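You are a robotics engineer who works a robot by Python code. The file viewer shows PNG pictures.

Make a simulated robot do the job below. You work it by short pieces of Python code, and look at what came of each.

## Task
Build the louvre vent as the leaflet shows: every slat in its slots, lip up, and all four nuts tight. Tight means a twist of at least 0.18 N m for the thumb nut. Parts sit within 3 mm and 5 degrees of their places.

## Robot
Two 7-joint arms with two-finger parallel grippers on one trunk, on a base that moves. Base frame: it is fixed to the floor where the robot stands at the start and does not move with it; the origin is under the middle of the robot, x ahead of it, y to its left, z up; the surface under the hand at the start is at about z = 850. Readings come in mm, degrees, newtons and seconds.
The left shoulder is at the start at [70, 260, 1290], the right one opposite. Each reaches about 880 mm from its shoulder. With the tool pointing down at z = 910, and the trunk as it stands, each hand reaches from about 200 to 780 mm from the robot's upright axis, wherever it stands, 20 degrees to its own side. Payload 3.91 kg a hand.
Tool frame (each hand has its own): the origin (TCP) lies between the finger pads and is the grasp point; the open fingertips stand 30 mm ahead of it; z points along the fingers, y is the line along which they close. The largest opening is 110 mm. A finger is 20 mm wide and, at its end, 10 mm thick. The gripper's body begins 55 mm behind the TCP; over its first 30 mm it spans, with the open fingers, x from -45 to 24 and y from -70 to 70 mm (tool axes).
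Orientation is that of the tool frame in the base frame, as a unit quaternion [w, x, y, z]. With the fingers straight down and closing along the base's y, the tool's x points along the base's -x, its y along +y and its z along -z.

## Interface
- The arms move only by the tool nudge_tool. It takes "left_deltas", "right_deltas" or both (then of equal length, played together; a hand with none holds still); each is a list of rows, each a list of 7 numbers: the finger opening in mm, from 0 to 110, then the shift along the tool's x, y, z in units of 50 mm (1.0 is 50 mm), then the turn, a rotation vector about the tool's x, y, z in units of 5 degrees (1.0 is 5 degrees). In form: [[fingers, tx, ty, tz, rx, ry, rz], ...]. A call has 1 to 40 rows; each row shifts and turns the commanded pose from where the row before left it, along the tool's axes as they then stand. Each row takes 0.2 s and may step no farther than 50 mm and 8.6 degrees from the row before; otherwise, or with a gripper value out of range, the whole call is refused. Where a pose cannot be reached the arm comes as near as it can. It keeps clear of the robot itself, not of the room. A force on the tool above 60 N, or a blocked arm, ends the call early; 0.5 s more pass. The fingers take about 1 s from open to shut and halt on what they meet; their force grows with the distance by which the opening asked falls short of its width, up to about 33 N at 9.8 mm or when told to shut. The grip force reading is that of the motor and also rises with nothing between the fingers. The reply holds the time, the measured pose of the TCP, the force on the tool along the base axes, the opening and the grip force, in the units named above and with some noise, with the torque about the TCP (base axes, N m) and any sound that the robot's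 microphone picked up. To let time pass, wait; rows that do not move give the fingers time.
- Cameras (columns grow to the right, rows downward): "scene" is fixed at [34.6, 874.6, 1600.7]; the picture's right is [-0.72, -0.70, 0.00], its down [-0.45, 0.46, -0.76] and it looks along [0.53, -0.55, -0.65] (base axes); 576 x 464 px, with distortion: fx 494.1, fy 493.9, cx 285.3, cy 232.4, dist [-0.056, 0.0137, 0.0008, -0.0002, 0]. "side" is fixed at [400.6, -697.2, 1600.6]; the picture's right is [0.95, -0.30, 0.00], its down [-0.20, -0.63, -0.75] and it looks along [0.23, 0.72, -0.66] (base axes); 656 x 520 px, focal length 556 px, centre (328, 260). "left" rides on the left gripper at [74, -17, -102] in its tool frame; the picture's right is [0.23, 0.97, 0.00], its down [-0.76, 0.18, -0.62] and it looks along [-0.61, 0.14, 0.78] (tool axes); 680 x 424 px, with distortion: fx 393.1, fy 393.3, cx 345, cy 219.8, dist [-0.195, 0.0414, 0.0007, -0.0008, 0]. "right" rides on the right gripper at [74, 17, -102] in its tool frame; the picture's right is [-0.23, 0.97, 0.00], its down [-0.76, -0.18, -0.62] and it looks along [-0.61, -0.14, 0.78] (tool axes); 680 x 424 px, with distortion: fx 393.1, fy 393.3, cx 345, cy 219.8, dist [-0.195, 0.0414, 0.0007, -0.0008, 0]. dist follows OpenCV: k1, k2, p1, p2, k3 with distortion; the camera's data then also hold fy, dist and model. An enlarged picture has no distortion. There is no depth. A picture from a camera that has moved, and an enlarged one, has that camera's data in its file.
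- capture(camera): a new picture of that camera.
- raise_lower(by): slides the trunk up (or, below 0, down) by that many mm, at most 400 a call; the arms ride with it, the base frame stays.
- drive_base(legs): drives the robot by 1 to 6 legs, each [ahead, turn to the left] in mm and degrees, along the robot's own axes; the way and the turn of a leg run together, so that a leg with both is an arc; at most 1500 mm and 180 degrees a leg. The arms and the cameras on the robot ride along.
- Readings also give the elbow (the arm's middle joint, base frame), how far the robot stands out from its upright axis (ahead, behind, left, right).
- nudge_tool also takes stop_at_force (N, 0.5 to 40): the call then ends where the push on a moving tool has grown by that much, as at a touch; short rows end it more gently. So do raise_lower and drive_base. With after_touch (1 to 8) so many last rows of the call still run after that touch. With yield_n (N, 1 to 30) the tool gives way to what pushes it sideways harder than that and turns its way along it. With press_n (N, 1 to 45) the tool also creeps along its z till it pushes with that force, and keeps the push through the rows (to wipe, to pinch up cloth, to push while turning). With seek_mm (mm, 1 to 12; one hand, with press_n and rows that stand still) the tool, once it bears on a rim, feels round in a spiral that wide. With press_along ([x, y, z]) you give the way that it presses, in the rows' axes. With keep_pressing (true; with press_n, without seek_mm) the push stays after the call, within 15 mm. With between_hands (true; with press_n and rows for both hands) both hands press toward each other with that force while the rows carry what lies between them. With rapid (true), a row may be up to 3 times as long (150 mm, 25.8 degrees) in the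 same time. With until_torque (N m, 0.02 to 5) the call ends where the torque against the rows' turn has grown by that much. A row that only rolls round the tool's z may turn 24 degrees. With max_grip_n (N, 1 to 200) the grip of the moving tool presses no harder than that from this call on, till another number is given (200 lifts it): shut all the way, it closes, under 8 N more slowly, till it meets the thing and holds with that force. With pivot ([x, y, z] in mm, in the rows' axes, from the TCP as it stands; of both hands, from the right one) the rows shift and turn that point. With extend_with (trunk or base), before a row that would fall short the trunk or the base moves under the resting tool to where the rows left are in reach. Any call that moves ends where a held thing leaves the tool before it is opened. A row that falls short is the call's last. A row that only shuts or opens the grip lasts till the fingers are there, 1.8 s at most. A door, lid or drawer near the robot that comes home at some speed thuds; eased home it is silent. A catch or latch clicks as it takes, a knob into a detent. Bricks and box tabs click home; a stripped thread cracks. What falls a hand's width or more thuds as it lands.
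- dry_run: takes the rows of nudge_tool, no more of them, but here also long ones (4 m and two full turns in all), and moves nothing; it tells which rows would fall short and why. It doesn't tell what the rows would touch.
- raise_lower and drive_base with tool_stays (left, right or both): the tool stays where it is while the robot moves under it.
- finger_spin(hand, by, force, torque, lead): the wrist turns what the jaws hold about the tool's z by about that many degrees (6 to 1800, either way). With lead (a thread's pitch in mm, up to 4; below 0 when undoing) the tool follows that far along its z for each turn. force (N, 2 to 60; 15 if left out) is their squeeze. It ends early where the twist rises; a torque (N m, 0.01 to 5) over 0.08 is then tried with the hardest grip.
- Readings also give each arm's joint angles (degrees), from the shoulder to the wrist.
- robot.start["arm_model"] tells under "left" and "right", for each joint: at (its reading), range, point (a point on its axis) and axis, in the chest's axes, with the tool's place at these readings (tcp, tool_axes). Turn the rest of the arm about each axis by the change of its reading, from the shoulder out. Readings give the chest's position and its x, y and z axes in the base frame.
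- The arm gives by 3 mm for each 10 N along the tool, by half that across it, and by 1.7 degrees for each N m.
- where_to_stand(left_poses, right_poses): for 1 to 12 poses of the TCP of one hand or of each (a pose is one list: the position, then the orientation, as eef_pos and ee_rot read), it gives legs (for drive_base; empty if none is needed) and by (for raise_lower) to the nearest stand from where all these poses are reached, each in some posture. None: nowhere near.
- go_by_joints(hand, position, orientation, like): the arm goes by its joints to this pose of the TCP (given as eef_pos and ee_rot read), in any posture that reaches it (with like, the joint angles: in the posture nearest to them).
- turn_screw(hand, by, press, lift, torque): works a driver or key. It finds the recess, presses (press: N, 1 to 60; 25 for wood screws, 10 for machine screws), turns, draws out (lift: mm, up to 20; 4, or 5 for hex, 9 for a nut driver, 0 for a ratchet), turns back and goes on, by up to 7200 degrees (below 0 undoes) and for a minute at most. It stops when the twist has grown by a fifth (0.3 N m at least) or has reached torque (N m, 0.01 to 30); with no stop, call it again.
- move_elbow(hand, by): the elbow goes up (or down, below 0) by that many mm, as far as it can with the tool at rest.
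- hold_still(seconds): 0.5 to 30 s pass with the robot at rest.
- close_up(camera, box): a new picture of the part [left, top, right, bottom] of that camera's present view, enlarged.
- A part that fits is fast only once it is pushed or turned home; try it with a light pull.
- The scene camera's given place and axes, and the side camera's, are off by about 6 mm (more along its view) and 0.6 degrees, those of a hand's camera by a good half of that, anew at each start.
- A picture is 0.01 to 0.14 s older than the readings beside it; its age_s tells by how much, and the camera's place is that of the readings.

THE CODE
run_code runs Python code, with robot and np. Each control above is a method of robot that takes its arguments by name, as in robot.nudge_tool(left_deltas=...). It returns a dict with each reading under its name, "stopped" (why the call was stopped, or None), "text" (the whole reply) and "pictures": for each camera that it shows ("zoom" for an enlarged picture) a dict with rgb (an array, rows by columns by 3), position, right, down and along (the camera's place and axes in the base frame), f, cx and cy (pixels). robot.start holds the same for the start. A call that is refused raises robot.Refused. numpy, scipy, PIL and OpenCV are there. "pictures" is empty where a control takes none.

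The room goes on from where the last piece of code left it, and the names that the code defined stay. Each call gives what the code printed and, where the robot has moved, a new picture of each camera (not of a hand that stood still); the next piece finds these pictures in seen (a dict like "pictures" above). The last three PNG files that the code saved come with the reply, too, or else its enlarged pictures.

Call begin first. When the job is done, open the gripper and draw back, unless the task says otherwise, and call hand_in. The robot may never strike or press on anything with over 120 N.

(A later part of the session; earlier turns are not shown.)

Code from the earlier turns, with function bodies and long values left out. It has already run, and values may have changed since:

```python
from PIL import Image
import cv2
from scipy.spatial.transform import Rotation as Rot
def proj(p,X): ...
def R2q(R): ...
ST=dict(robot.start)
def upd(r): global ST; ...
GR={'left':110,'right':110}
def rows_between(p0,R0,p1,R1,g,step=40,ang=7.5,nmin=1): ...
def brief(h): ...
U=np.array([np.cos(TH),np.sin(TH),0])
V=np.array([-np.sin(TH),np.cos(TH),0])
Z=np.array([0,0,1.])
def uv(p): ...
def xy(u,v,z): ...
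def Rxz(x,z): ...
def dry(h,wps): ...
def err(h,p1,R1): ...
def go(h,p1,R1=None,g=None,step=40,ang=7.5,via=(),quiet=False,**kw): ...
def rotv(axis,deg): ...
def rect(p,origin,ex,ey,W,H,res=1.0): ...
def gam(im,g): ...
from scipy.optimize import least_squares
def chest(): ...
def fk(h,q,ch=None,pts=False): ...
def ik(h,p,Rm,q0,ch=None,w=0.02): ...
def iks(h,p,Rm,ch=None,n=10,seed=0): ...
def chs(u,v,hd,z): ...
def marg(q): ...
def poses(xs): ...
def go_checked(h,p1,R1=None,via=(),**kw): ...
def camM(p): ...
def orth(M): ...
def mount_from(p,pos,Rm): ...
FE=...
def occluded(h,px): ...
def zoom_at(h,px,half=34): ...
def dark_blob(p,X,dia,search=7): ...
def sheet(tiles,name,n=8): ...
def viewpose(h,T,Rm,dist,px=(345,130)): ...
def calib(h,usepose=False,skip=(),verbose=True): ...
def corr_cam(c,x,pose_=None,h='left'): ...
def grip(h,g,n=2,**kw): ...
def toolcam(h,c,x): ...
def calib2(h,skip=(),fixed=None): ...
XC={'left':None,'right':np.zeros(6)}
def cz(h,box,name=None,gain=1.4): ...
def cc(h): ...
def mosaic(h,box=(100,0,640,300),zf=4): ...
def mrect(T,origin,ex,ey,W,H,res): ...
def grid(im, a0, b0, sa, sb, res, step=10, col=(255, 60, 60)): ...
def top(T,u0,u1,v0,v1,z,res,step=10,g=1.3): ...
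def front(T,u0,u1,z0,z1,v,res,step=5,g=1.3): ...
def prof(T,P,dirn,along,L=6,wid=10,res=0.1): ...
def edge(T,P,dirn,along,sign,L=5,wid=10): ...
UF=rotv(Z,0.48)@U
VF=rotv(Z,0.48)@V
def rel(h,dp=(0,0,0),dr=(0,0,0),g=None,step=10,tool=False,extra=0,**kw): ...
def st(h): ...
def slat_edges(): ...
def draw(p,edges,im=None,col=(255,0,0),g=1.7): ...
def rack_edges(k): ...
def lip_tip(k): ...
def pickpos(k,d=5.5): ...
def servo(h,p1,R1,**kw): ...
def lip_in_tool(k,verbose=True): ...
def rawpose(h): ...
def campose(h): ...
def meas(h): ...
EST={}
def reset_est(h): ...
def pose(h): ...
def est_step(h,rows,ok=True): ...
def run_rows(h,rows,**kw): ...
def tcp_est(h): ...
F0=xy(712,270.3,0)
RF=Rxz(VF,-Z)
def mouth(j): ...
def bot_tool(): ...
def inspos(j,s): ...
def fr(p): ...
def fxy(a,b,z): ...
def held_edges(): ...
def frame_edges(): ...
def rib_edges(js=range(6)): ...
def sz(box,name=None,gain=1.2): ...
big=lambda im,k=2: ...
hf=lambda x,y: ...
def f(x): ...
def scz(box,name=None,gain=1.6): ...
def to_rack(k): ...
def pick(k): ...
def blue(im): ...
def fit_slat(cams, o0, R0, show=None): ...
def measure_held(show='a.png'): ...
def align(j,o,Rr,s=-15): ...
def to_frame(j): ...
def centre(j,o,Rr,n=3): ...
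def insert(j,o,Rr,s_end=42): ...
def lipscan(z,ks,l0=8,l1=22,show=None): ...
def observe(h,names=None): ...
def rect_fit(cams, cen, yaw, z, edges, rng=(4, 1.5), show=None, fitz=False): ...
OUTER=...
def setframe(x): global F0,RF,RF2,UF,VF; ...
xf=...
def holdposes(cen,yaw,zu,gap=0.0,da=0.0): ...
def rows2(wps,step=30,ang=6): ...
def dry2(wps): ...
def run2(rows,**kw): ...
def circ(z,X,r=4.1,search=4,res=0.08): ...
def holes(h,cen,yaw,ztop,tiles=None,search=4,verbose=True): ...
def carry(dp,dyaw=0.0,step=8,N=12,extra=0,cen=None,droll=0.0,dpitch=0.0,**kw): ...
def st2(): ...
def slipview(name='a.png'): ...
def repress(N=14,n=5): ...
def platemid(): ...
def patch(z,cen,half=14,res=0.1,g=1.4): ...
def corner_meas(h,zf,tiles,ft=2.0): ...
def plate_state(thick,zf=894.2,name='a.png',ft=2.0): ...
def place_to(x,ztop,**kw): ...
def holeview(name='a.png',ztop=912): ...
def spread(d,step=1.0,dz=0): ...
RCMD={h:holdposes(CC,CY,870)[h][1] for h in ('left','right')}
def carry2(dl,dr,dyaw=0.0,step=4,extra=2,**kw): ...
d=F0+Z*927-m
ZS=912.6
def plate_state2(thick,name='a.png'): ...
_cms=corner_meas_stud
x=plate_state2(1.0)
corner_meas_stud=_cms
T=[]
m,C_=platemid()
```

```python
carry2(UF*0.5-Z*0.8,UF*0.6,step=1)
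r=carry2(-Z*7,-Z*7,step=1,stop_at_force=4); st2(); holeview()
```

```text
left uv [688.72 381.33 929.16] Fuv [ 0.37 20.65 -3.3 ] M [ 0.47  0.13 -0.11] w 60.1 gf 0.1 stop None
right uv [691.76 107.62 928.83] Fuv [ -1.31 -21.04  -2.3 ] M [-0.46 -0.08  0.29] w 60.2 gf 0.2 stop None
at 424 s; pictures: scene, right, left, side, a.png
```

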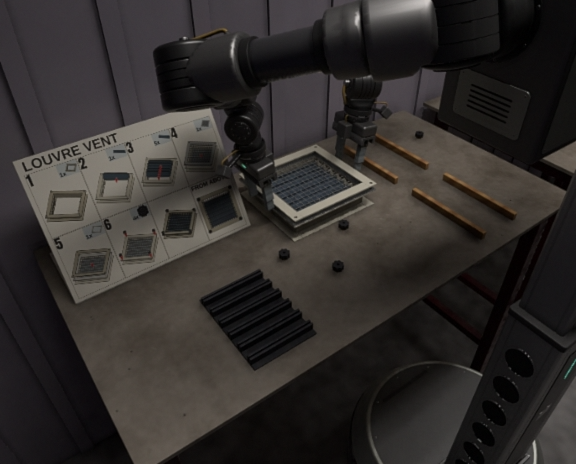

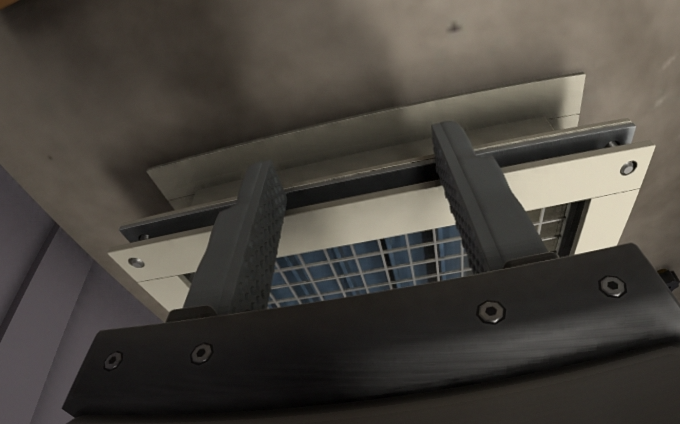

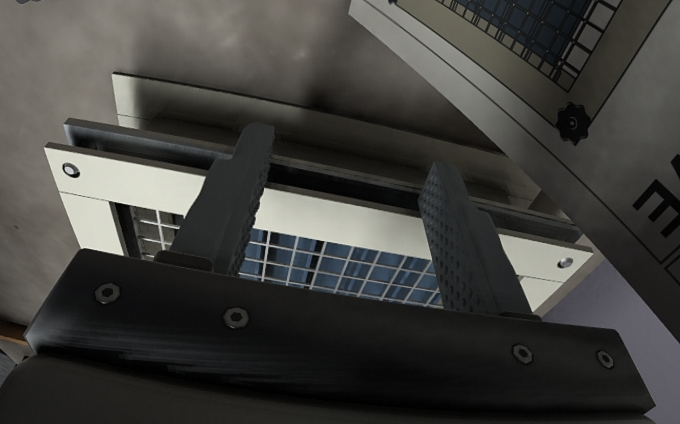

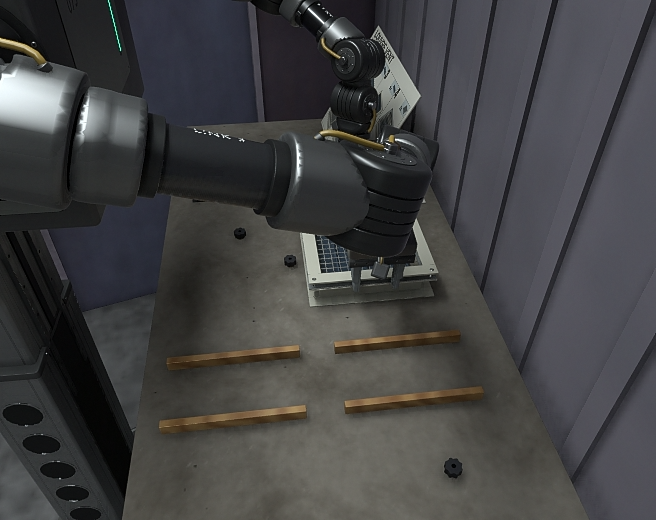

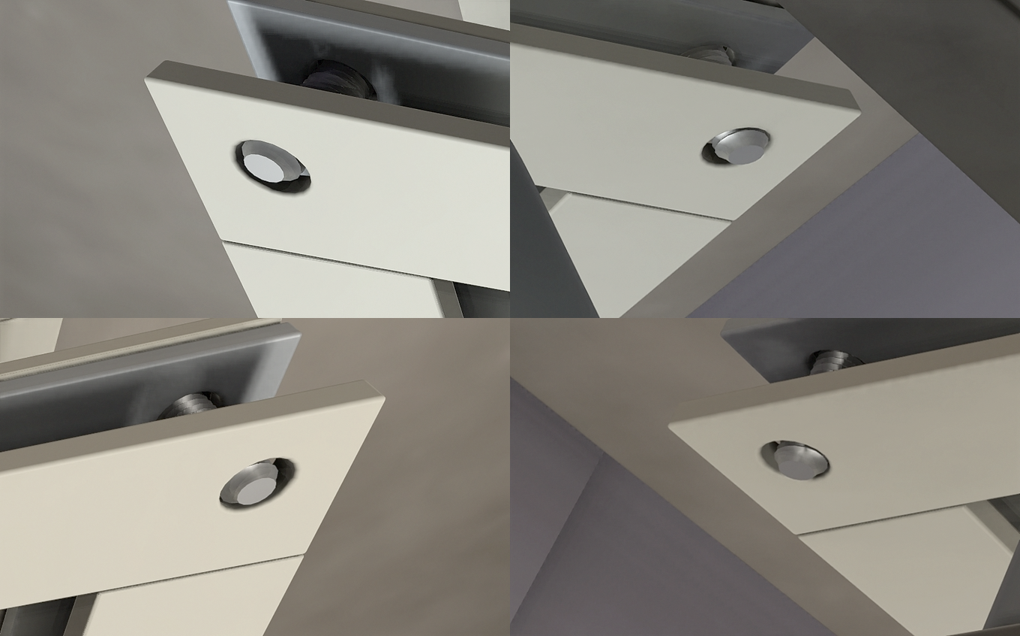

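```python
r=carry2(-Z*3,-Z*3,step=1,stop_at_force=4); st2()
cur={h:(pose(h)[0],RCMD[h]) for h in ('left','right')}
w={h:(cur[h][0]+VF*sg*13,RCMD[h]) for h,sg in (('left',1),('right',-1))}
rows={h:rows_between(*cur[h],*w[h],GR[h],1e9,1e9,nmin=26) for h in cur}
r=run2(rows); st2(); print([l for l in r['text'].split('\n') if 'sound' in l.lower() or 'heard' in l.lower()])
for h in EST: reset_est(h)
r=spread(0,10,dz=45); st2(); holeview(ztop=901)
```

```text
left uv [688.36 381.15 926.61] Fuv [ 0.85 18.71  0.1 ] M [ 0.38  0.09 -0.07] w 60.1 gf 0.0 stop None
right uv [692.49 107.14 925.98] Fuv [ -1.52 -19.96  -3.  ] M [-0.4  -0.18  0.27] w 60.2 gf 0.3 stop None
filter reset [-0.97 -7.8   1.06] [-1.28 -0.01 -0.13]
filter reset [0.86 9.49 2.13] [ 1.64 -0.22 -0.4 ]
left uv [688.6  386.3  928.03] Fuv [-0.08 -0.12 -0.6 ] M [0. 0. 0.] w 60.3 gf 0.0 stop None
right uv [691.79 103.62 928.49] Fuv [-0.86  0.24  0.5 ] M [-0.03  0.01 -0.02] w 60.1 gf 0.1 stop None
[]
left uv [689.04 386.33 972.64] Fuv [ 0.47 -0.32  0.5 ] M [ 0.01 -0.01  0.05] w 60.3 gf 0.1 stop None
right uv [691.66 103.83 973.65] Fuv [ 0.31 -0.04 -0.3 ] M [-0.02  0.02 -0.01] w 60.1 gf 0.0 stop None
at 433 s; pictures: scene, right, left, side, a.png
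```

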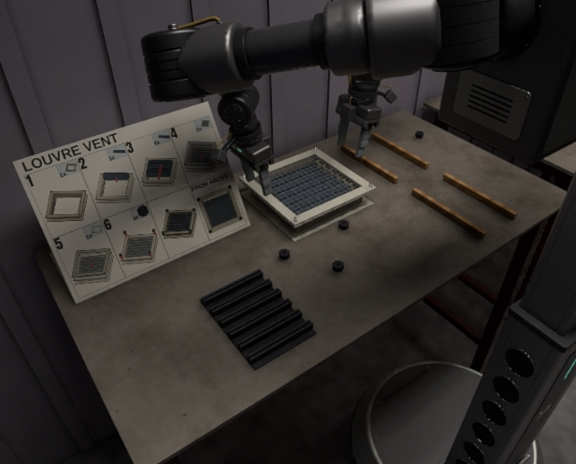

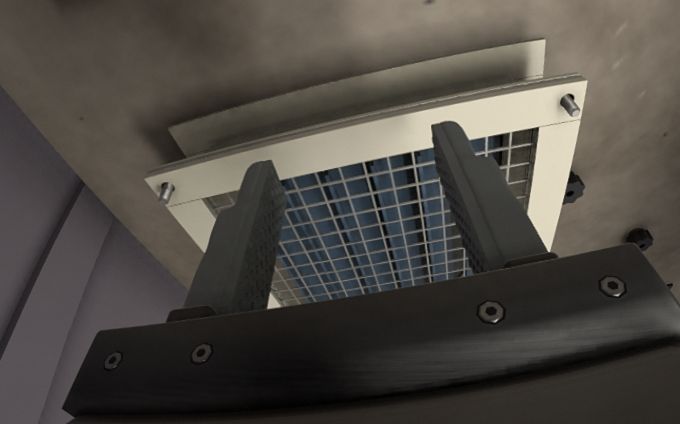

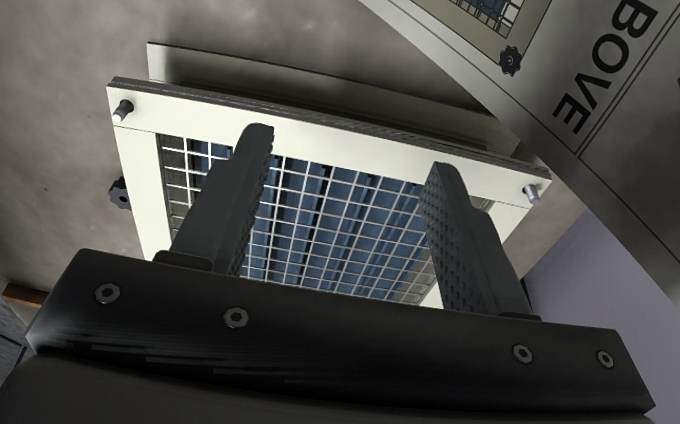

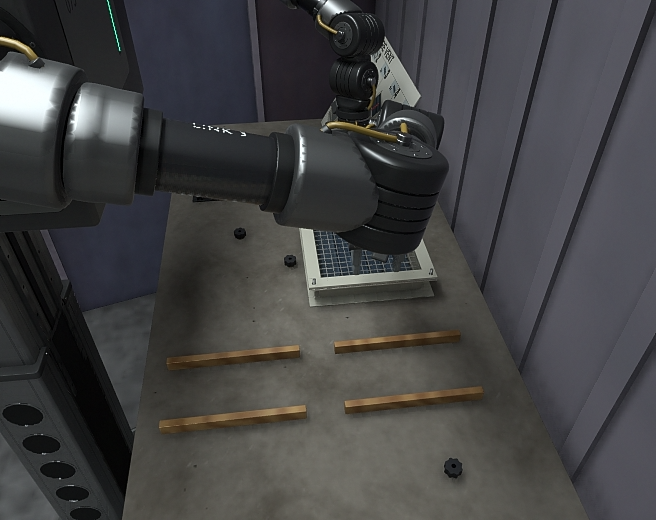

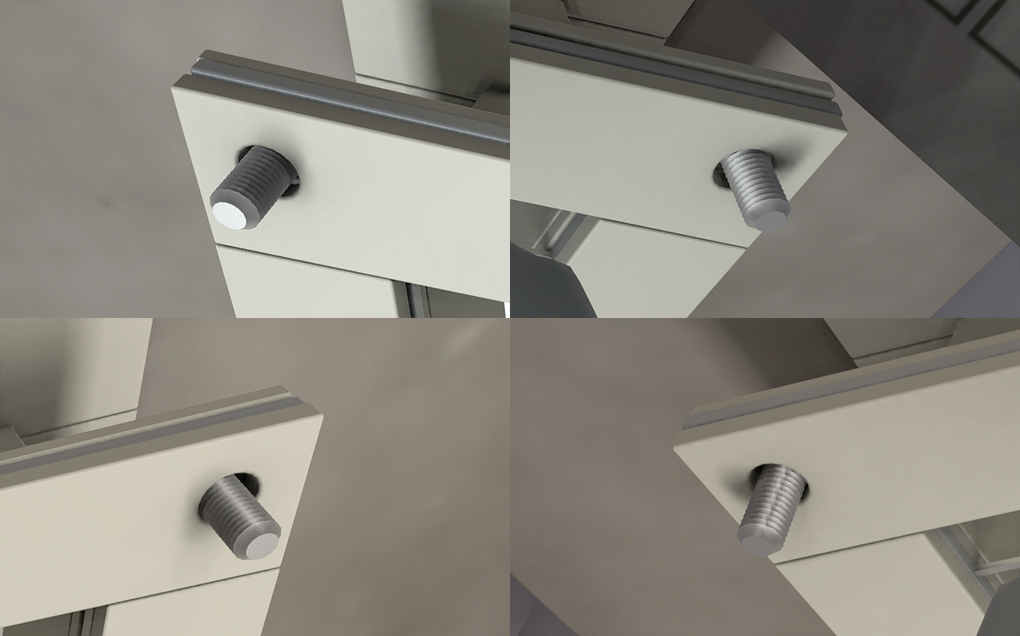

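```python
go_checked('right',xy(740,-200,1040),Rxz(-V,-Z),via=[(xy(700,60,1030),Rxz(-V,-Z))],g=40,step=30)
go_checked('left',fxy(0,138.5,945),RF,step=10)
upd(robot.hold_still(seconds=0.5))
z=cz('left',[200,110,500,260]); p,Rm=pose('left')
gap=fr(p)[1]-10-(124+edge([z],fxy(0,124,899.7),VF,UF,-1,L=4,wid=10)); print('gap',gap); assert 2.5<gap<7
r=rel('left',-Z*25,step=4,stop_at_force=3); st('left'); assert not r['stopped']
r=rel('left',-VF*(gap+6),step=2,stop_at_force=30); st('left')
r=rel('left',-VF*60,step=4,stop_at_force=25); st('left')
rel('left',VF*14,step=2.5); reset_est('left'); st('left')
rel('left',Z*70,step=15); st('left')
upd(robot.hold_still(seconds=0.5))
xf=rect_fit([scz([255,135,405,250]),sz([290,205,460,345])],F0-VF*60,xf[2],899.7,OUTER,rng=(8,4,1.5),show='a.png'); setframe(xf)
```

```text
right uv [ 740.35 -199.59 1039.22] err [-0.42 -0.33  0.78] [-0.03  0.06 -0.2 ] F [-0.1  0.2  1. ] w 40.3 j [  92.   34. -114.   92.  -66.    0.   58.]
left uv [688.88 383.39 944.99] err [-0.49 -0.06  0.01] [ 0.06 -0.    0.13] F [0.3 0.3 0.6] w 60.3 j [  74.   40. -104.   93.  -67.  -14.   53.]
gap 4.845282361501674
left uv [688.92 383.46 920.12] Fuv [-0.8   0.97  0.2 ] M [ 0.02 -0.02  0.  ] w 60.3 gf 0.0 stop None
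left uv [689.   373.36 920.21] Fuv [-0.88  7.67  1.6 ] M [0.16 0.09 0.02] w 60.3 gf 0.0 stop None
filter reset [-1.    3.84 -0.21] [0.47 0.01 0.03]
left uv [688.21 316.95 920.  ] Fuv [0.41 7.82 1.  ] M [0.2  0.01 0.08] w 60.3 gf 0.0 stop None
filter reset [ 0.08 -4.74  0.32] [-0.63 -0.04 -0.14]
left uv [688.98 326.31 920.32] Fuv [ 0.56  1.33 -1.  ] M [ 0.04 -0.    0.01] w 60.3 gf 0.1 stop None
left uv [689.37 326.93 991.21] Fuv [-0.45  0.73 -0.3 ] M [ 0.01 -0.02  0.02] w 60.3 gf 0.0 stop None
n [51, 0] med res 0.23 centre uv [692.79 180.64 899.7 ] yaw -10.13
at 448 s; pictures: scene, right, left, side, a.png
```

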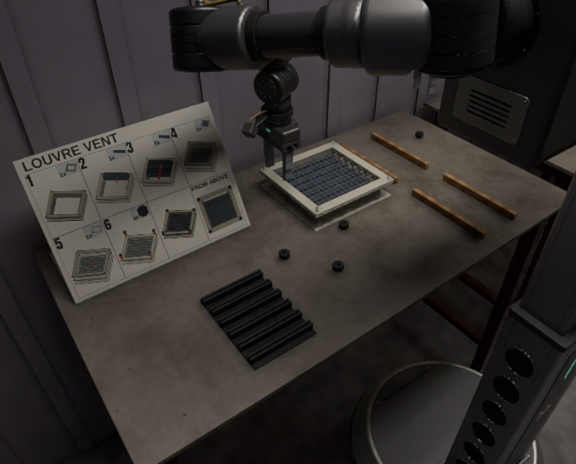

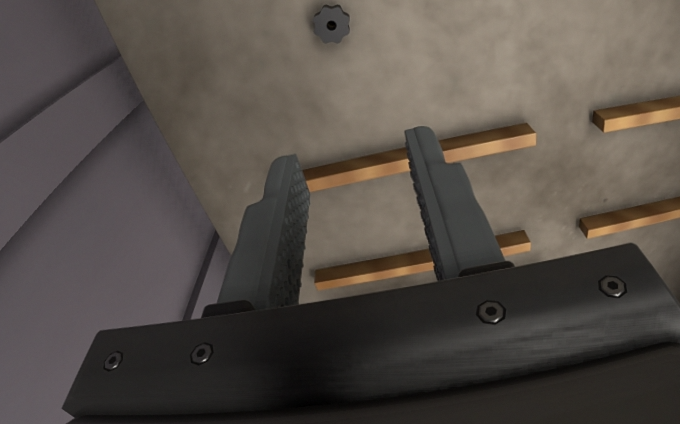

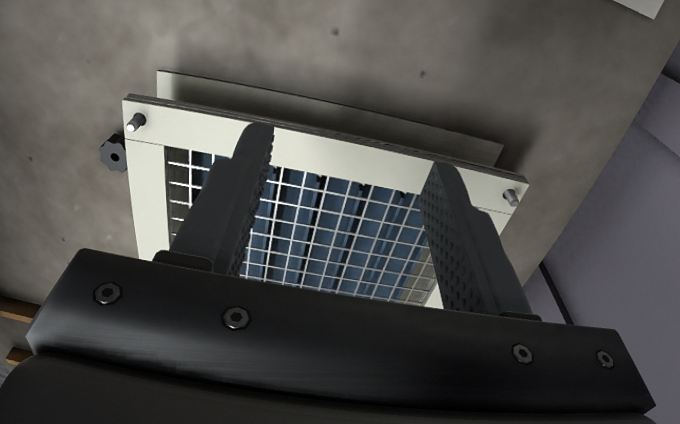

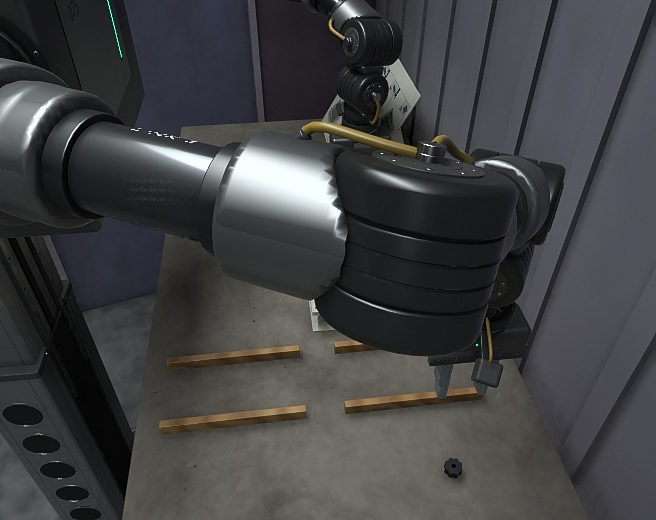

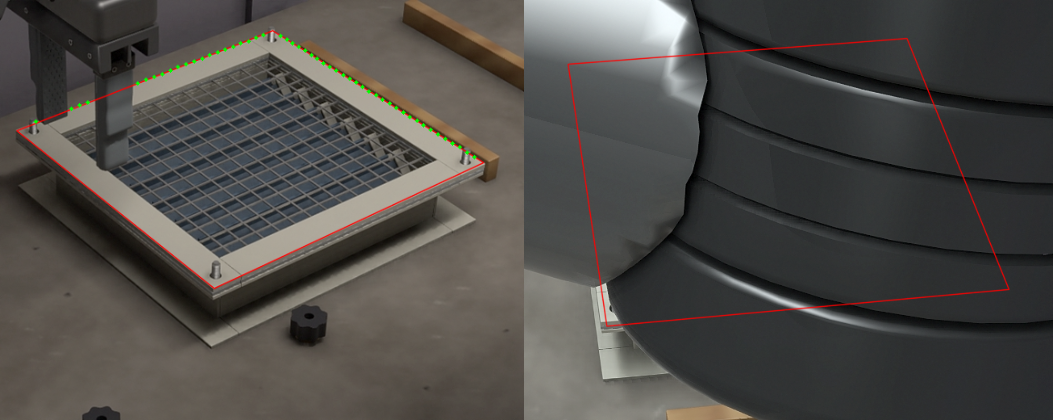

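```python
T=[]; o,K=_cms('left',T); print([fr(k) for k in K],[uv(k) for k in K])
c=cc('left'); X=K[0]
z=corr_cam(zoom_at('left',proj(c,X-Z*6)[0]),XC['left'],pose('left'),'left')
v=c['position']-X; v[2]=0; v/=np.linalg.norm(v); w=np.cross(Z,v)
im=mrect([z],np.array([X[0],X[1],916])+v*3-w*7,w,-Z,280,440,0.05)
im=np.ascontiguousarray(gam(im,1.8))
for zz in range(895,916): cv2.line(im,(0,int((916-zz)/0.05)),(12 if zz%5 else 30,int((916-zz)/0.05)),(255,0,0),1)
Image.fromarray(np.hstack([im,np.vstack([cv2.resize(t,(220,220)) for t in T])])).save('a.png')
sz([435,452,472,482],'b.png',1.8)
scz([330,212,360,236],'c.png',1.9);
```

```text
[array([-108.34,  111.24,  912.6 ]), array([106.43, 112.54, 912.6 ])] [array([582.77, 290.21, 912.6 ]), array([797.49, 294.79, 912.6 ])]
at 448 s; pictures: a.png, b.png, c.png
```

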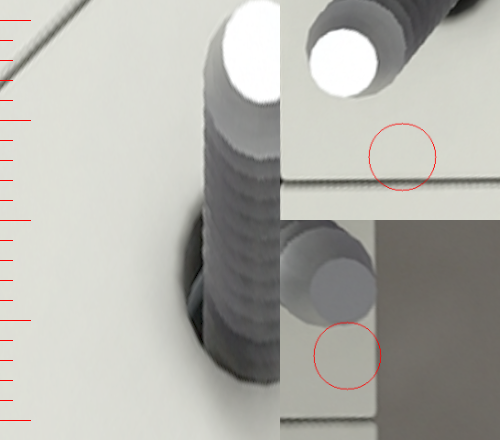

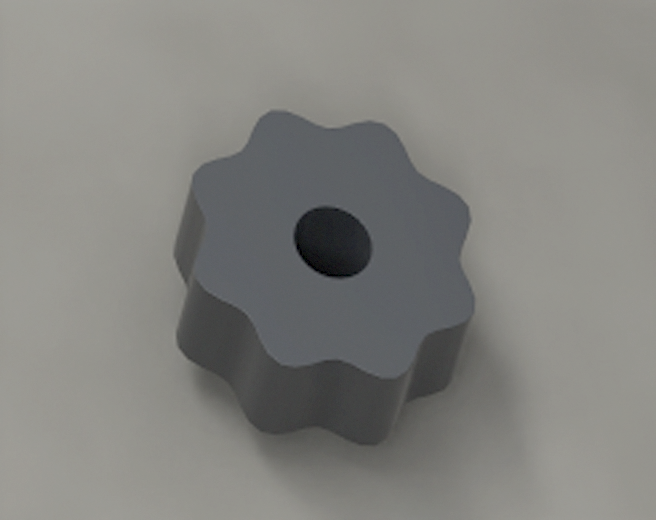

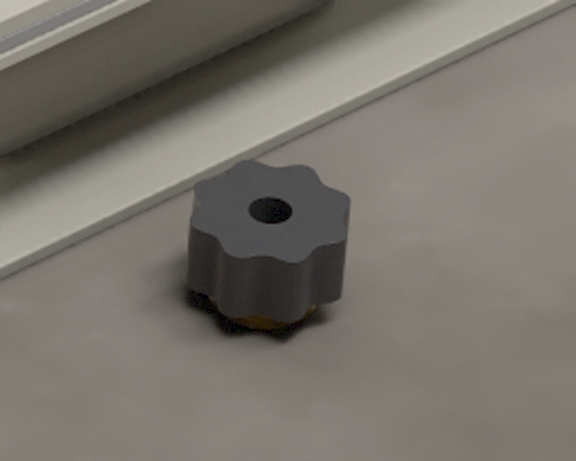

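```python
xf=np.array([*xy(690,183.3,0)[:2],-10.2,894.2]); setframe(xf)
T=[]; o,K=_cms('left',T); print([fr(k) for k in K],[uv(k) for k in K])
mid=(K[0]+K[1])/2; d=K[1]-K[0]; yaw=np.degrees(np.arctan2(d[1],d[0])); B=np.cross(Z,d/np.linalg.norm(d)); cen=mid-B*114
xf=np.array([cen[0],cen[1],yaw,894.2]); setframe(xf); print(uv(F0),yaw,np.linalg.norm(d))
c=cc('left'); ims=[]
for a in (-100,0,100):
    z=corr_cam(zoom_at('left',proj(c,fxy(a,124,897))[0]),XC['left'],pose('left'),'left')
    im=np.ascontiguousarray(gam(mrect([z],fxy(a-8,124,906),UF,-Z,320,360,0.05),1.8))
    for zz in range(888,906): cv2.line(im,(0,int((906-zz)/0.05)),(12 if zz%5 else 30,int((906-zz)/0.05)),(255,0,0),1)
    ims.append(im)
Image.fromarray(np.hstack(ims+[np.vstack([cv2.resize(t,(180,180)) for t in T])])).save('a.png')
scz([300,195,340,227],'b.png',1.7);
```

```text
[array([-109.1,  114. ,  912.6]), array([108.85, 113.8 , 912.6 ])] [array([579.32, 295.77, 912.6 ]), array([797.25, 298.61, 912.6 ])]
[689.77 183.2    0.  ] -10.252389002364309 217.94730354572187
at 448 s; pictures: a.png, b.png
```

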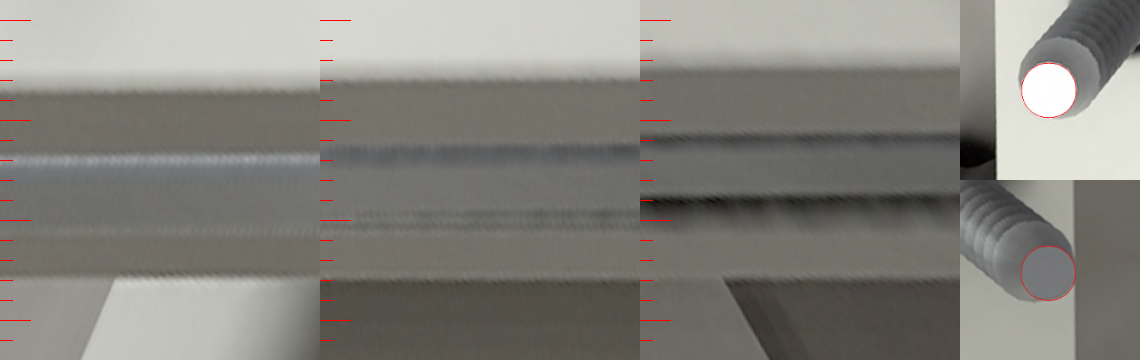

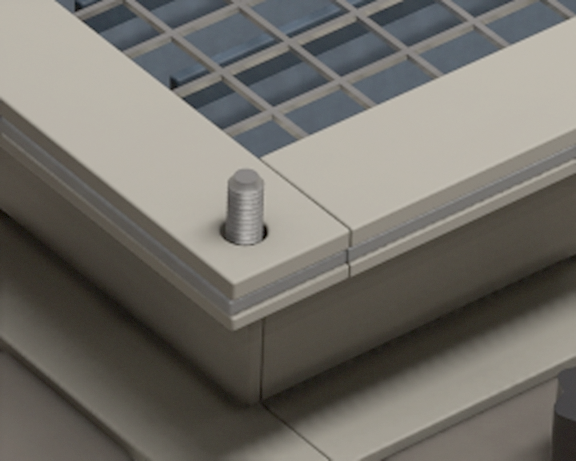

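```python
go_checked('left',xy(600,420,1130),RF,step=30,g=36)
go_checked('right',xy(747,-226,1050),Rxz(-V,-Z),g=36)
r=upd(robot.raise_lower(by=-80)); print(ST['chest position'])
for h in EST: reset_est(h)
ZN=865.3
def find_nut(h,X,tiles,ztop=ZN,search=4):
    upd(robot.hold_still(seconds=0.5)); c=cc(h); X=np.array([X[0],X[1],ztop])
    z=corr_cam(zoom_at(h,proj(c,X)[0]),XC[h],pose(h),h)
    p,t=circ(z,X,r=3.3,search=search)
    n=320;res=0.1; im=mrect([z],p-U*16+V*16,U,-V,n,n,res); g=im.astype(np.float32).mean(2)
    v=p-c['position']; a0=np.arctan2(v@V,v@U); ang=a0+np.radians(np.arange(-67.5,67.5,1.5))
    rr=np.arange(10.9,12.3,0.1); val=cv2.remap(g,(160+np.outer(np.cos(ang),rr)/res).astype(np.float32),(160-np.outer(np.sin(ang),rr)/res).astype(np.float32),cv2.INTER_LINEAR).mean(1)
    ph=np.degrees(np.angle(((val-val.mean())*np.exp(8j*ang)).sum()))/8   # direction of a valley, from U
    im=np.ascontiguousarray(gam(im,1.8)); cv2.circle(im,(160,160),33,(255,0,0),1); cv2.circle(im,(160,160),125,(255,0,0),1)
    for k in range(8):
        a=np.radians(ph+45*k); cv2.line(im,(int(160+90*np.cos(a)),int(160-90*np.sin(a))),(int(160+140*np.cos(a)),int(160-140*np.sin(a))),(0,255,0),1)
    tiles.append(im); print('nut',uv(p),'valley',round(ph,1))
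    return p,ph
go_checked('right',np.array([*FE['n4'][:2],925]),Rxz(-V,-Z),step=25)
T=[]; pn,ph=find_nut('right',FE['n4'],T); sheet(T,'a.png',1)
```

```text
left uv [ 600.16  420.58 1129.73] err [-0.27 -0.54  0.27] [0.14 0.11 0.07] F [-1.4  0.3 -0.4] w 36.0 j [ 108.   53. -118.  130.  -73.   -0.   75.]
right uv [ 746.21 -226.32 1050.23] err [ 0.84  0.16 -0.23] [0.03 0.05 0.13] F [0.5 0.2 0.1] w 36.0 j [  93.   36. -114.   92.  -68.    2.   55.]
[211.9, 40.8, 1321.3]
right uv [ 748.28 -226.33  924.49] err [-0.91  0.03  0.51] [ 0.01  0.02 -0.13] F [-0.3  0.  -0.6] w 36.0 j [  88.   34. -116.   86.  -63.   -0.   52.]
nut [ 746.82 -224.64  865.3 ] valley -13.4
at 454 s; pictures: scene, right, left, side, a.png
```

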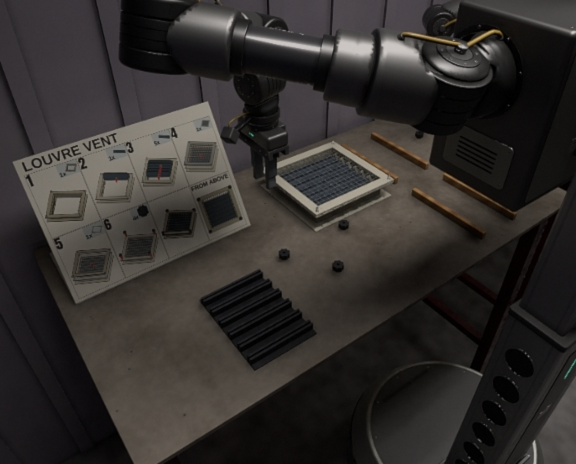

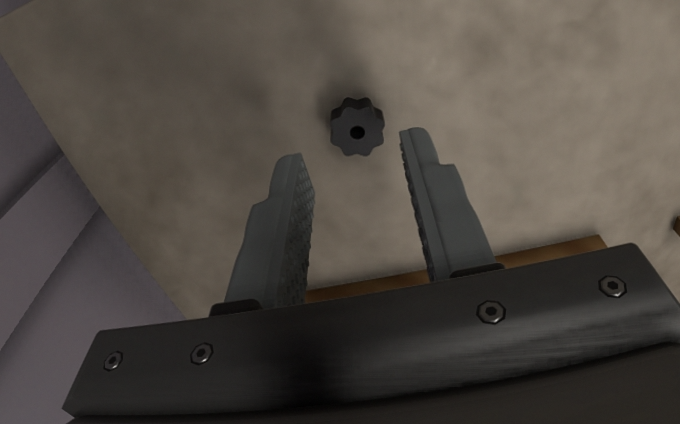

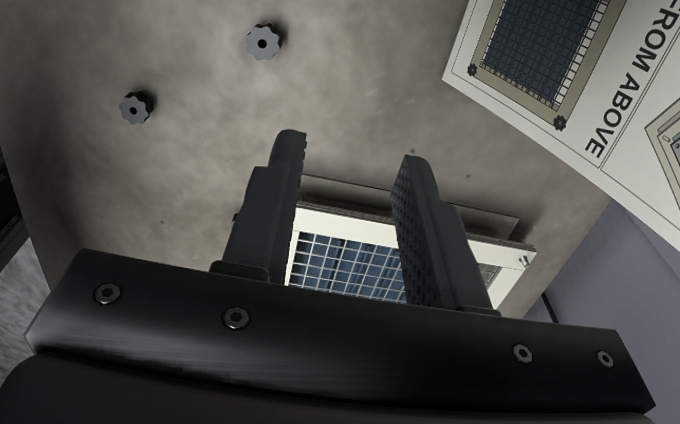

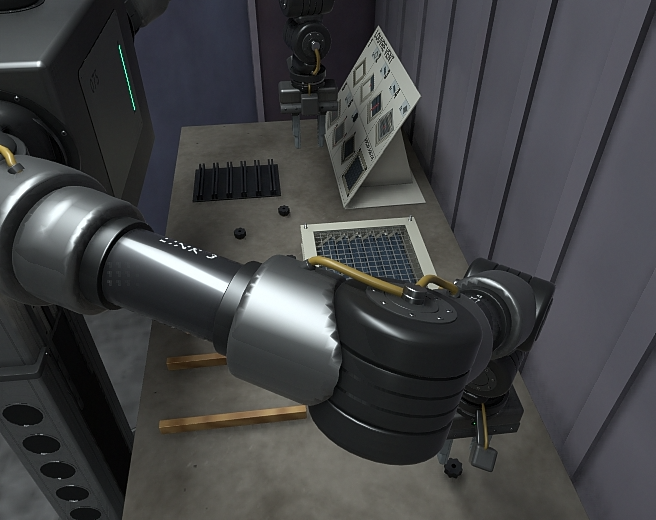

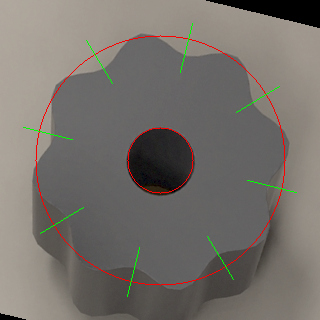

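```python
def roll(h,deg,g=None,step=20,**kw):
    # about the tool's z; positive = clockwise from above
    if g is not None: GR[h]=g
    n=int(np.ceil(abs(deg)/step)); return run_rows(h,[[GR[h],0,0,0,0,0,deg/n/5]]*n,**kw)
def in_tool(h,p): q,Rm=pose(h); return Rm.T@(p-q)
ZG=884.5
def pick_nut(h,pn,ph,R0,turn=90):
    Rm=rotv(Z,ph)@R0
    Ra=Rm@rotv([0,0,1],-turn)
    r=go_checked(h,np.array([pn[0],pn[1],ZG+18]),Ra,g=36,step=15); assert r is not None
    r=go(h,np.array([pn[0],pn[1],ZG]),Ra,step=4,stop_at_force=3); assert not r['stopped']
    T=[]; p,_=find_nut(h,pn,T); t=in_tool(h,p); print('in tool',t)
    if np.abs(t[:2]).max()>1.0: rel(h,[t[0],t[1],0],tool=True)
    grip(h,27,n=2); grip(h,20,n=3); st(h)
    grip(h,33,n=2); roll(h,turn)
    p,_=find_nut(h,pn,T); print('in tool',in_tool(h,p))
    grip(h,27,n=2); grip(h,0,n=3); st(h)
    p,_=find_nut(h,pn,T); t=in_tool(h,p); print('held in tool',t)
    sheet(T,'a.png',3); return t
tn=pick_nut('right',pn,ph,Rxz(-V,-Z))
```

```text
right uv [ 746.66 -224.96  902.52] err [ 0.21  0.28 -0.02] [ 0.16 -0.16 -0.01] F [-0.2 -0.2 -0.6] w 36.0 j [  91.   31. -127.   87.  -54.    3.  -21.]
right uv [ 747.   -224.6   884.49] err [-0.19  0.    0.01] [ 0.02 -0.07  0.11] F [-0.3  0.1 -0.3] w 36.0 j [  89.   31. -127.   84.  -53.    3.  -22.]
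nut [ 746.66 -225.28  865.3 ] valley -13.1
in tool [-0.16  0.72 19.19]
right uv [ 747.   -224.6   884.49] Fuv [0.75 0.35 0.6 ] M [ 0.02  0.01 -0.02] w 23.9 gf 11.4 stop None
nut [ 748.26 -225.04  865.3 ] valley -14.8
in tool [-0.12 -1.45 19.28]
right uv [ 746.8  -224.83  884.57] Fuv [-0.02  0.1   0.4 ] M [ 0.02 -0.02  0.03] w 24.3 gf 33.3 stop None
nut [ 746.74 -225.04  865.3 ] valley -14.9
held in tool [ 0.24  0.02 19.27]
at 465 s; pictures: scene, right, side, a.png
```

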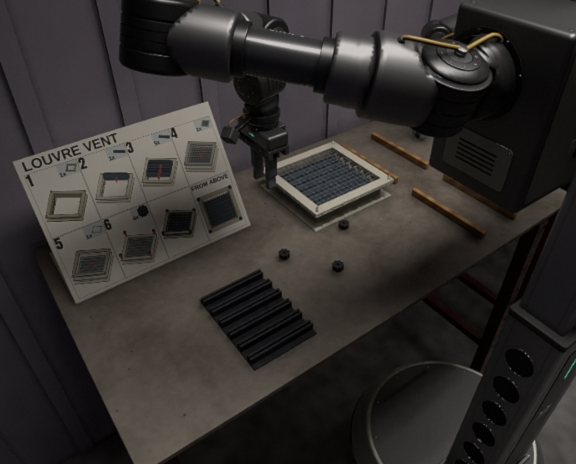

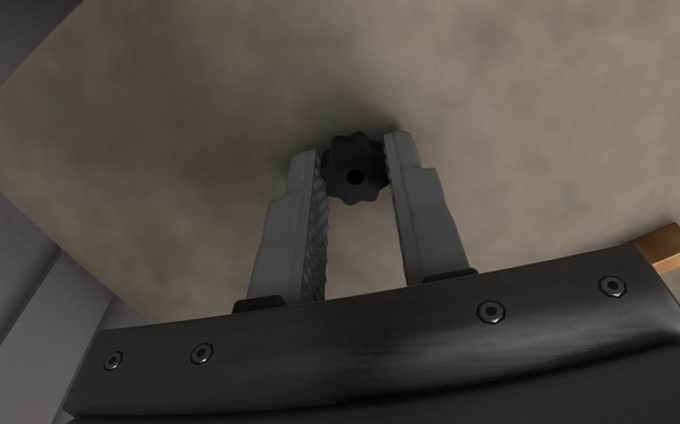

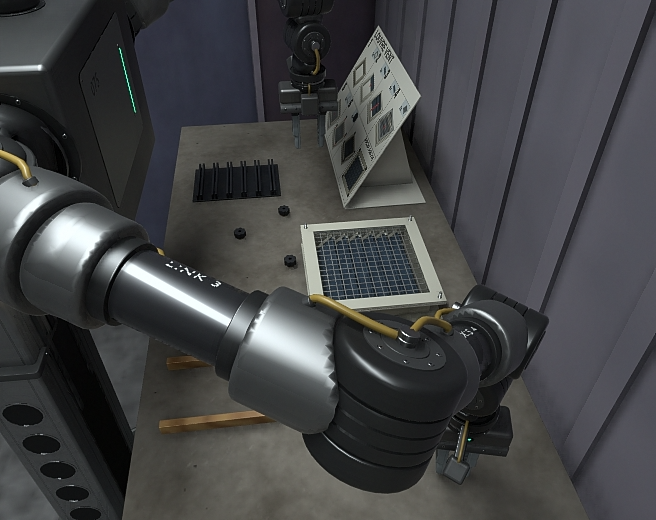

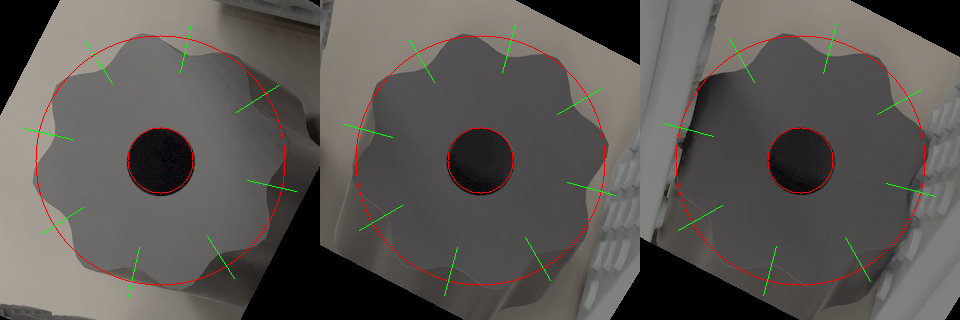

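```python
def stud(sa,sb): return fxy(109*sa,114*sb,ZS)
def find_stud(h,X,tiles,search=3.5):
    upd(robot.hold_still(seconds=0.5)); c=cc(h)
    z=corr_cam(zoom_at(h,proj(c,X)[0]),XC[h],pose(h),h)
    p,t=circ(z,X,r=2.0,search=search,res=0.05); tiles.append(t); print('stud',uv(p),'in tool',in_tool(h,p)); return p,z
h='right'; RN=Rxz(-VF,-Z)
rel(h,Z*10,step=5); st(h)
S=stud(1,-1)
go_checked(h,np.array([S[0],S[1],975]),RN,via=[(pose(h)[0]+Z*85,pose(h)[1])],step=25)
T=[]; ps,zs=find_stud(h,S,T)
Image.fromarray(np.hstack([gam(zs['rgb'],1.5)[:420],cv2.resize(T[0],(420,420))])).save('a.png')
```

```text
right uv [ 746.51 -224.65  894.66] Fuv [-0.61  0.49  0.4 ] M [-0.02  0.02  0.03] w 24.3 gf 32.7 stop None
right uv [799.36  70.55 975.63] err [ 0.89 -0.1  -0.63] [-0.34  0.09 -0.25] F [-0.9 -0.2 -0.8] w 24.3 j [  91.   -8. -115.   54.  -70.   16.   64.]
stud [801.85  70.33 912.6 ] in tool [ 0.65 -2.46 63.03]
at 471 s; pictures: scene, right, side, a.png
```

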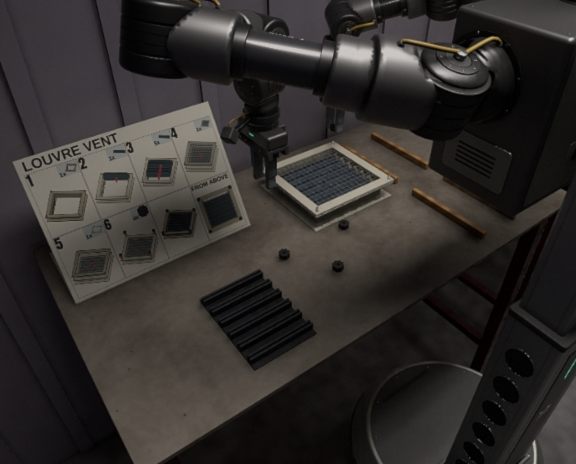

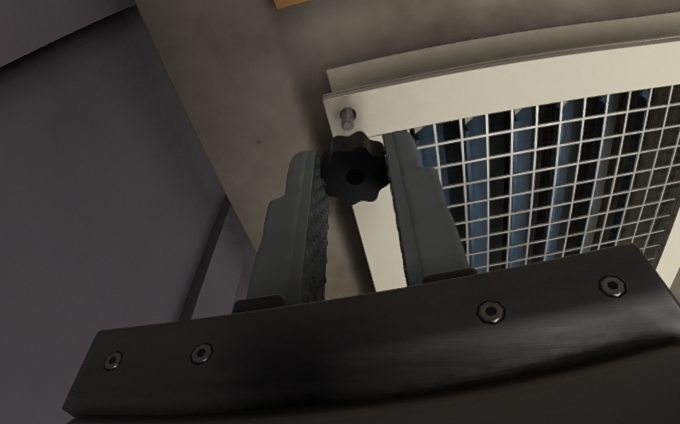

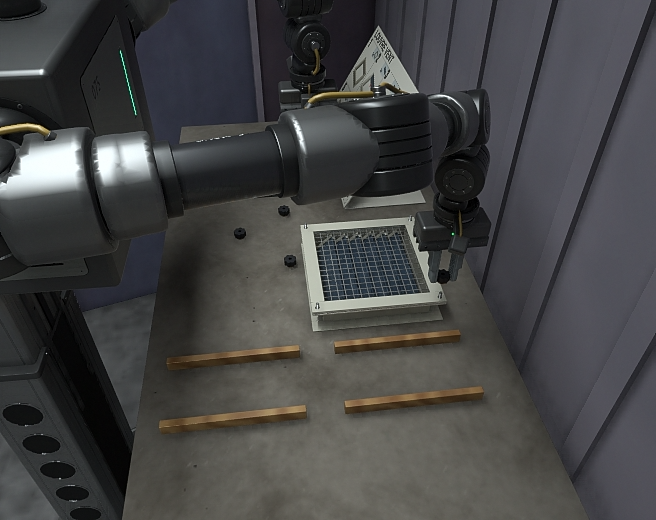

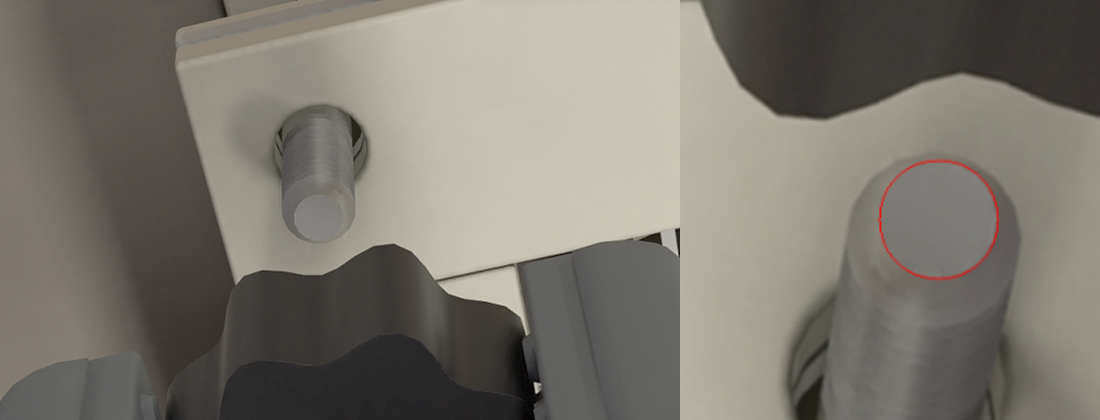

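```python
ZC=901.6
def cover_corner(h,sa,sb,tiles,guess=None):
    c=cc(h); X=fxy(119*sa,124*sb,ZC) if guess is None else guess
    z=corr_cam(zoom_at(h,proj(c,X)[0]),XC[h],pose(h),h); res=0.05
    def e(P,dirn,along,wid,L=3.0):
        im=mrect([z],P-dirn*L-along*wid/2,dirn,along*2,int(2*L/res),int(wid/res/2),res).astype(np.float32).mean((0,2))
        g=np.gradient(np.log(cv2.GaussianBlur(im[None],(0,0),3)[0]+5)); k=np.where(g<0.5*g[8:-8].min())[0]; k=k[k>=8][0]
        while k+1<len(g) and g[k+1]<g[k]: k+=1
        return k*res-L
    db=e(X-UF*sa*4,VF*sb,UF,2.5); da=e(X+VF*sb*(db-1.8),UF*sa,VF,1.6)
    P=X+UF*sa*da+VF*sb*db; t=patch(z,P,8,0.06,1.5); n=t.shape[0]; cv2.drawMarker(t,(n//2,n//2),(255,0,0),cv2.MARKER_CROSS,40,1); tiles.append(cv2.resize(t,(240,240)))
    return P
NB=np.array([0.2,0,34.3])
def nut_bottom(h): p,Rm=pose(h); return p+Rm@NB
def put_over(h,ps,Rm,dz):
    p,R0=pose(h); tgt=ps+Z*dz-Rm@NB
    return go(h,tgt,Rm,step=5,stop_at_force=3)
T=[]; K0=cover_corner(h,1,-1,T); SK=ps-K0; print('stud minus corner',fr(ps)-fr(K0))
put_over(h,ps,RN,3); upd(robot.hold_still(seconds=0.5))
K1=cover_corner(h,1,-1,T,K0); ps1=K1+SK; print('corner moved',uv(K1-K0),'stud - nut',uv(ps1-nut_bottom(h)))
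sheet(T,'a.png',2); sz([425,265,460,305],'b.png',1.6);
```

```text
stud minus corner [-9.35 10.68 11.  ]
right uv [801.99  70.44 949.89] err [-0.12  0.12  0.01] [-0.03 -0.14 -0.13] F [ 0.   0.6 -0.4] w 24.3 j [  88.  -10. -117.   49.  -68.   16.   62.]
corner moved [0.2  0.25 0.  ] stud - nut [ 0.14  0.35 -2.99]
at 473 s; pictures: scene, right, side, a.png, b.png
```

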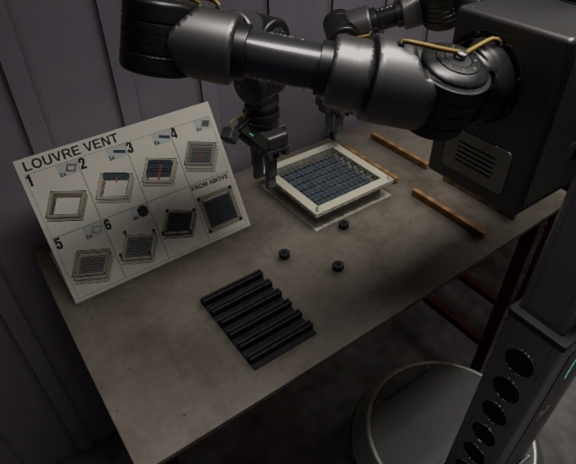

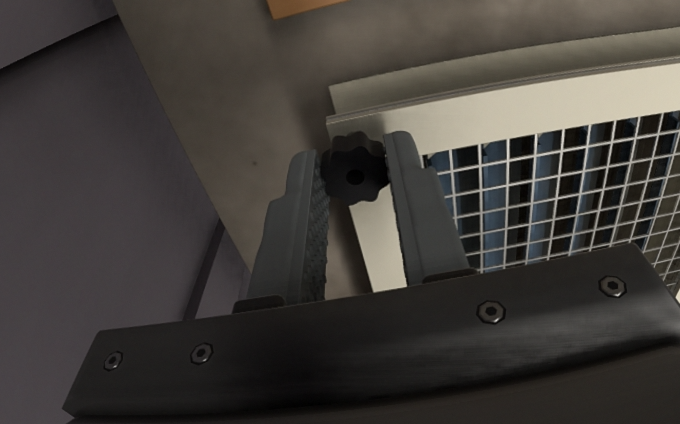

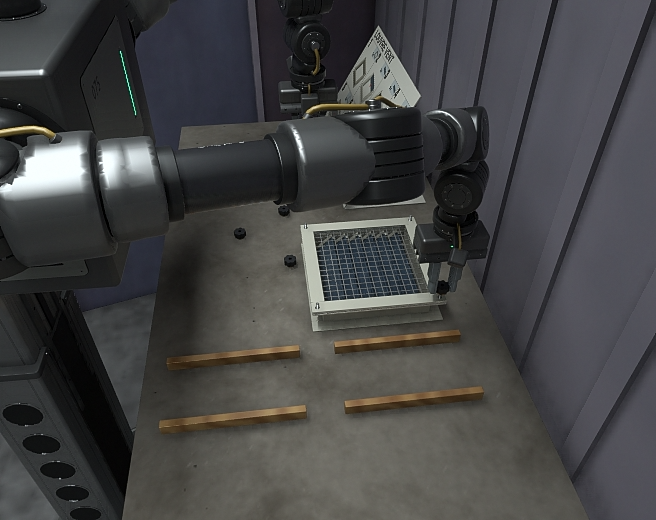

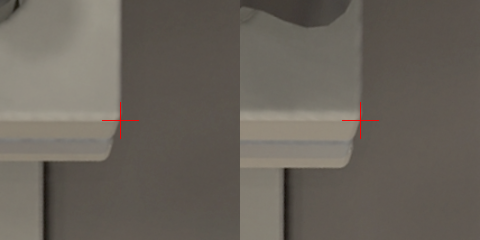

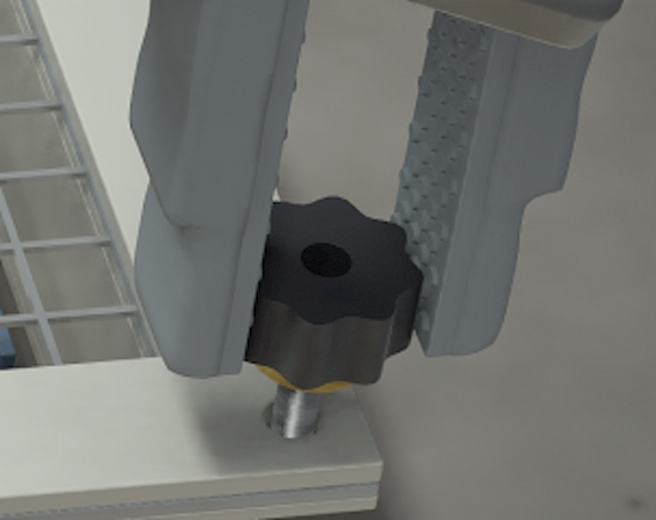

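```python
d=ps1-nut_bottom(h); d[2]=0; rel(h,d)
r=rel(h,-Z*8,step=0.8,stop_at_force=3); upd(robot.hold_still(seconds=0.5)); st(h); print(nut_bottom(h)[2]-ZS)
T=[]; K1=cover_corner(h,1,-1,T,K0); print('stud - nut',uv(K1+SK-nut_bottom(h)))
sz([425,265,460,305],'b.png',1.6);
print([l for l in r['text'].split('\n') if 'allow' in l or 'sound' in l])
```

```text
STOPPED stopped in row 7 (right hand): the force on the tool changed by as much as was asked; the commanded pose now lies on the row's line, as far along as the tool got
right uv [799.82  71.16 946.75] Fuv [0.79 1.68 1.9 ] M [ 0.06 -0.02  0.  ] w 24.3 gf 32.5 stop None
-0.14704128375160508
stud - nut [ 0.31 -3.21  0.15]
["right joints allow a turn about the tool's z of: [120.0, -260.0]"]
at 475 s; pictures: scene, right, side, b.png
```

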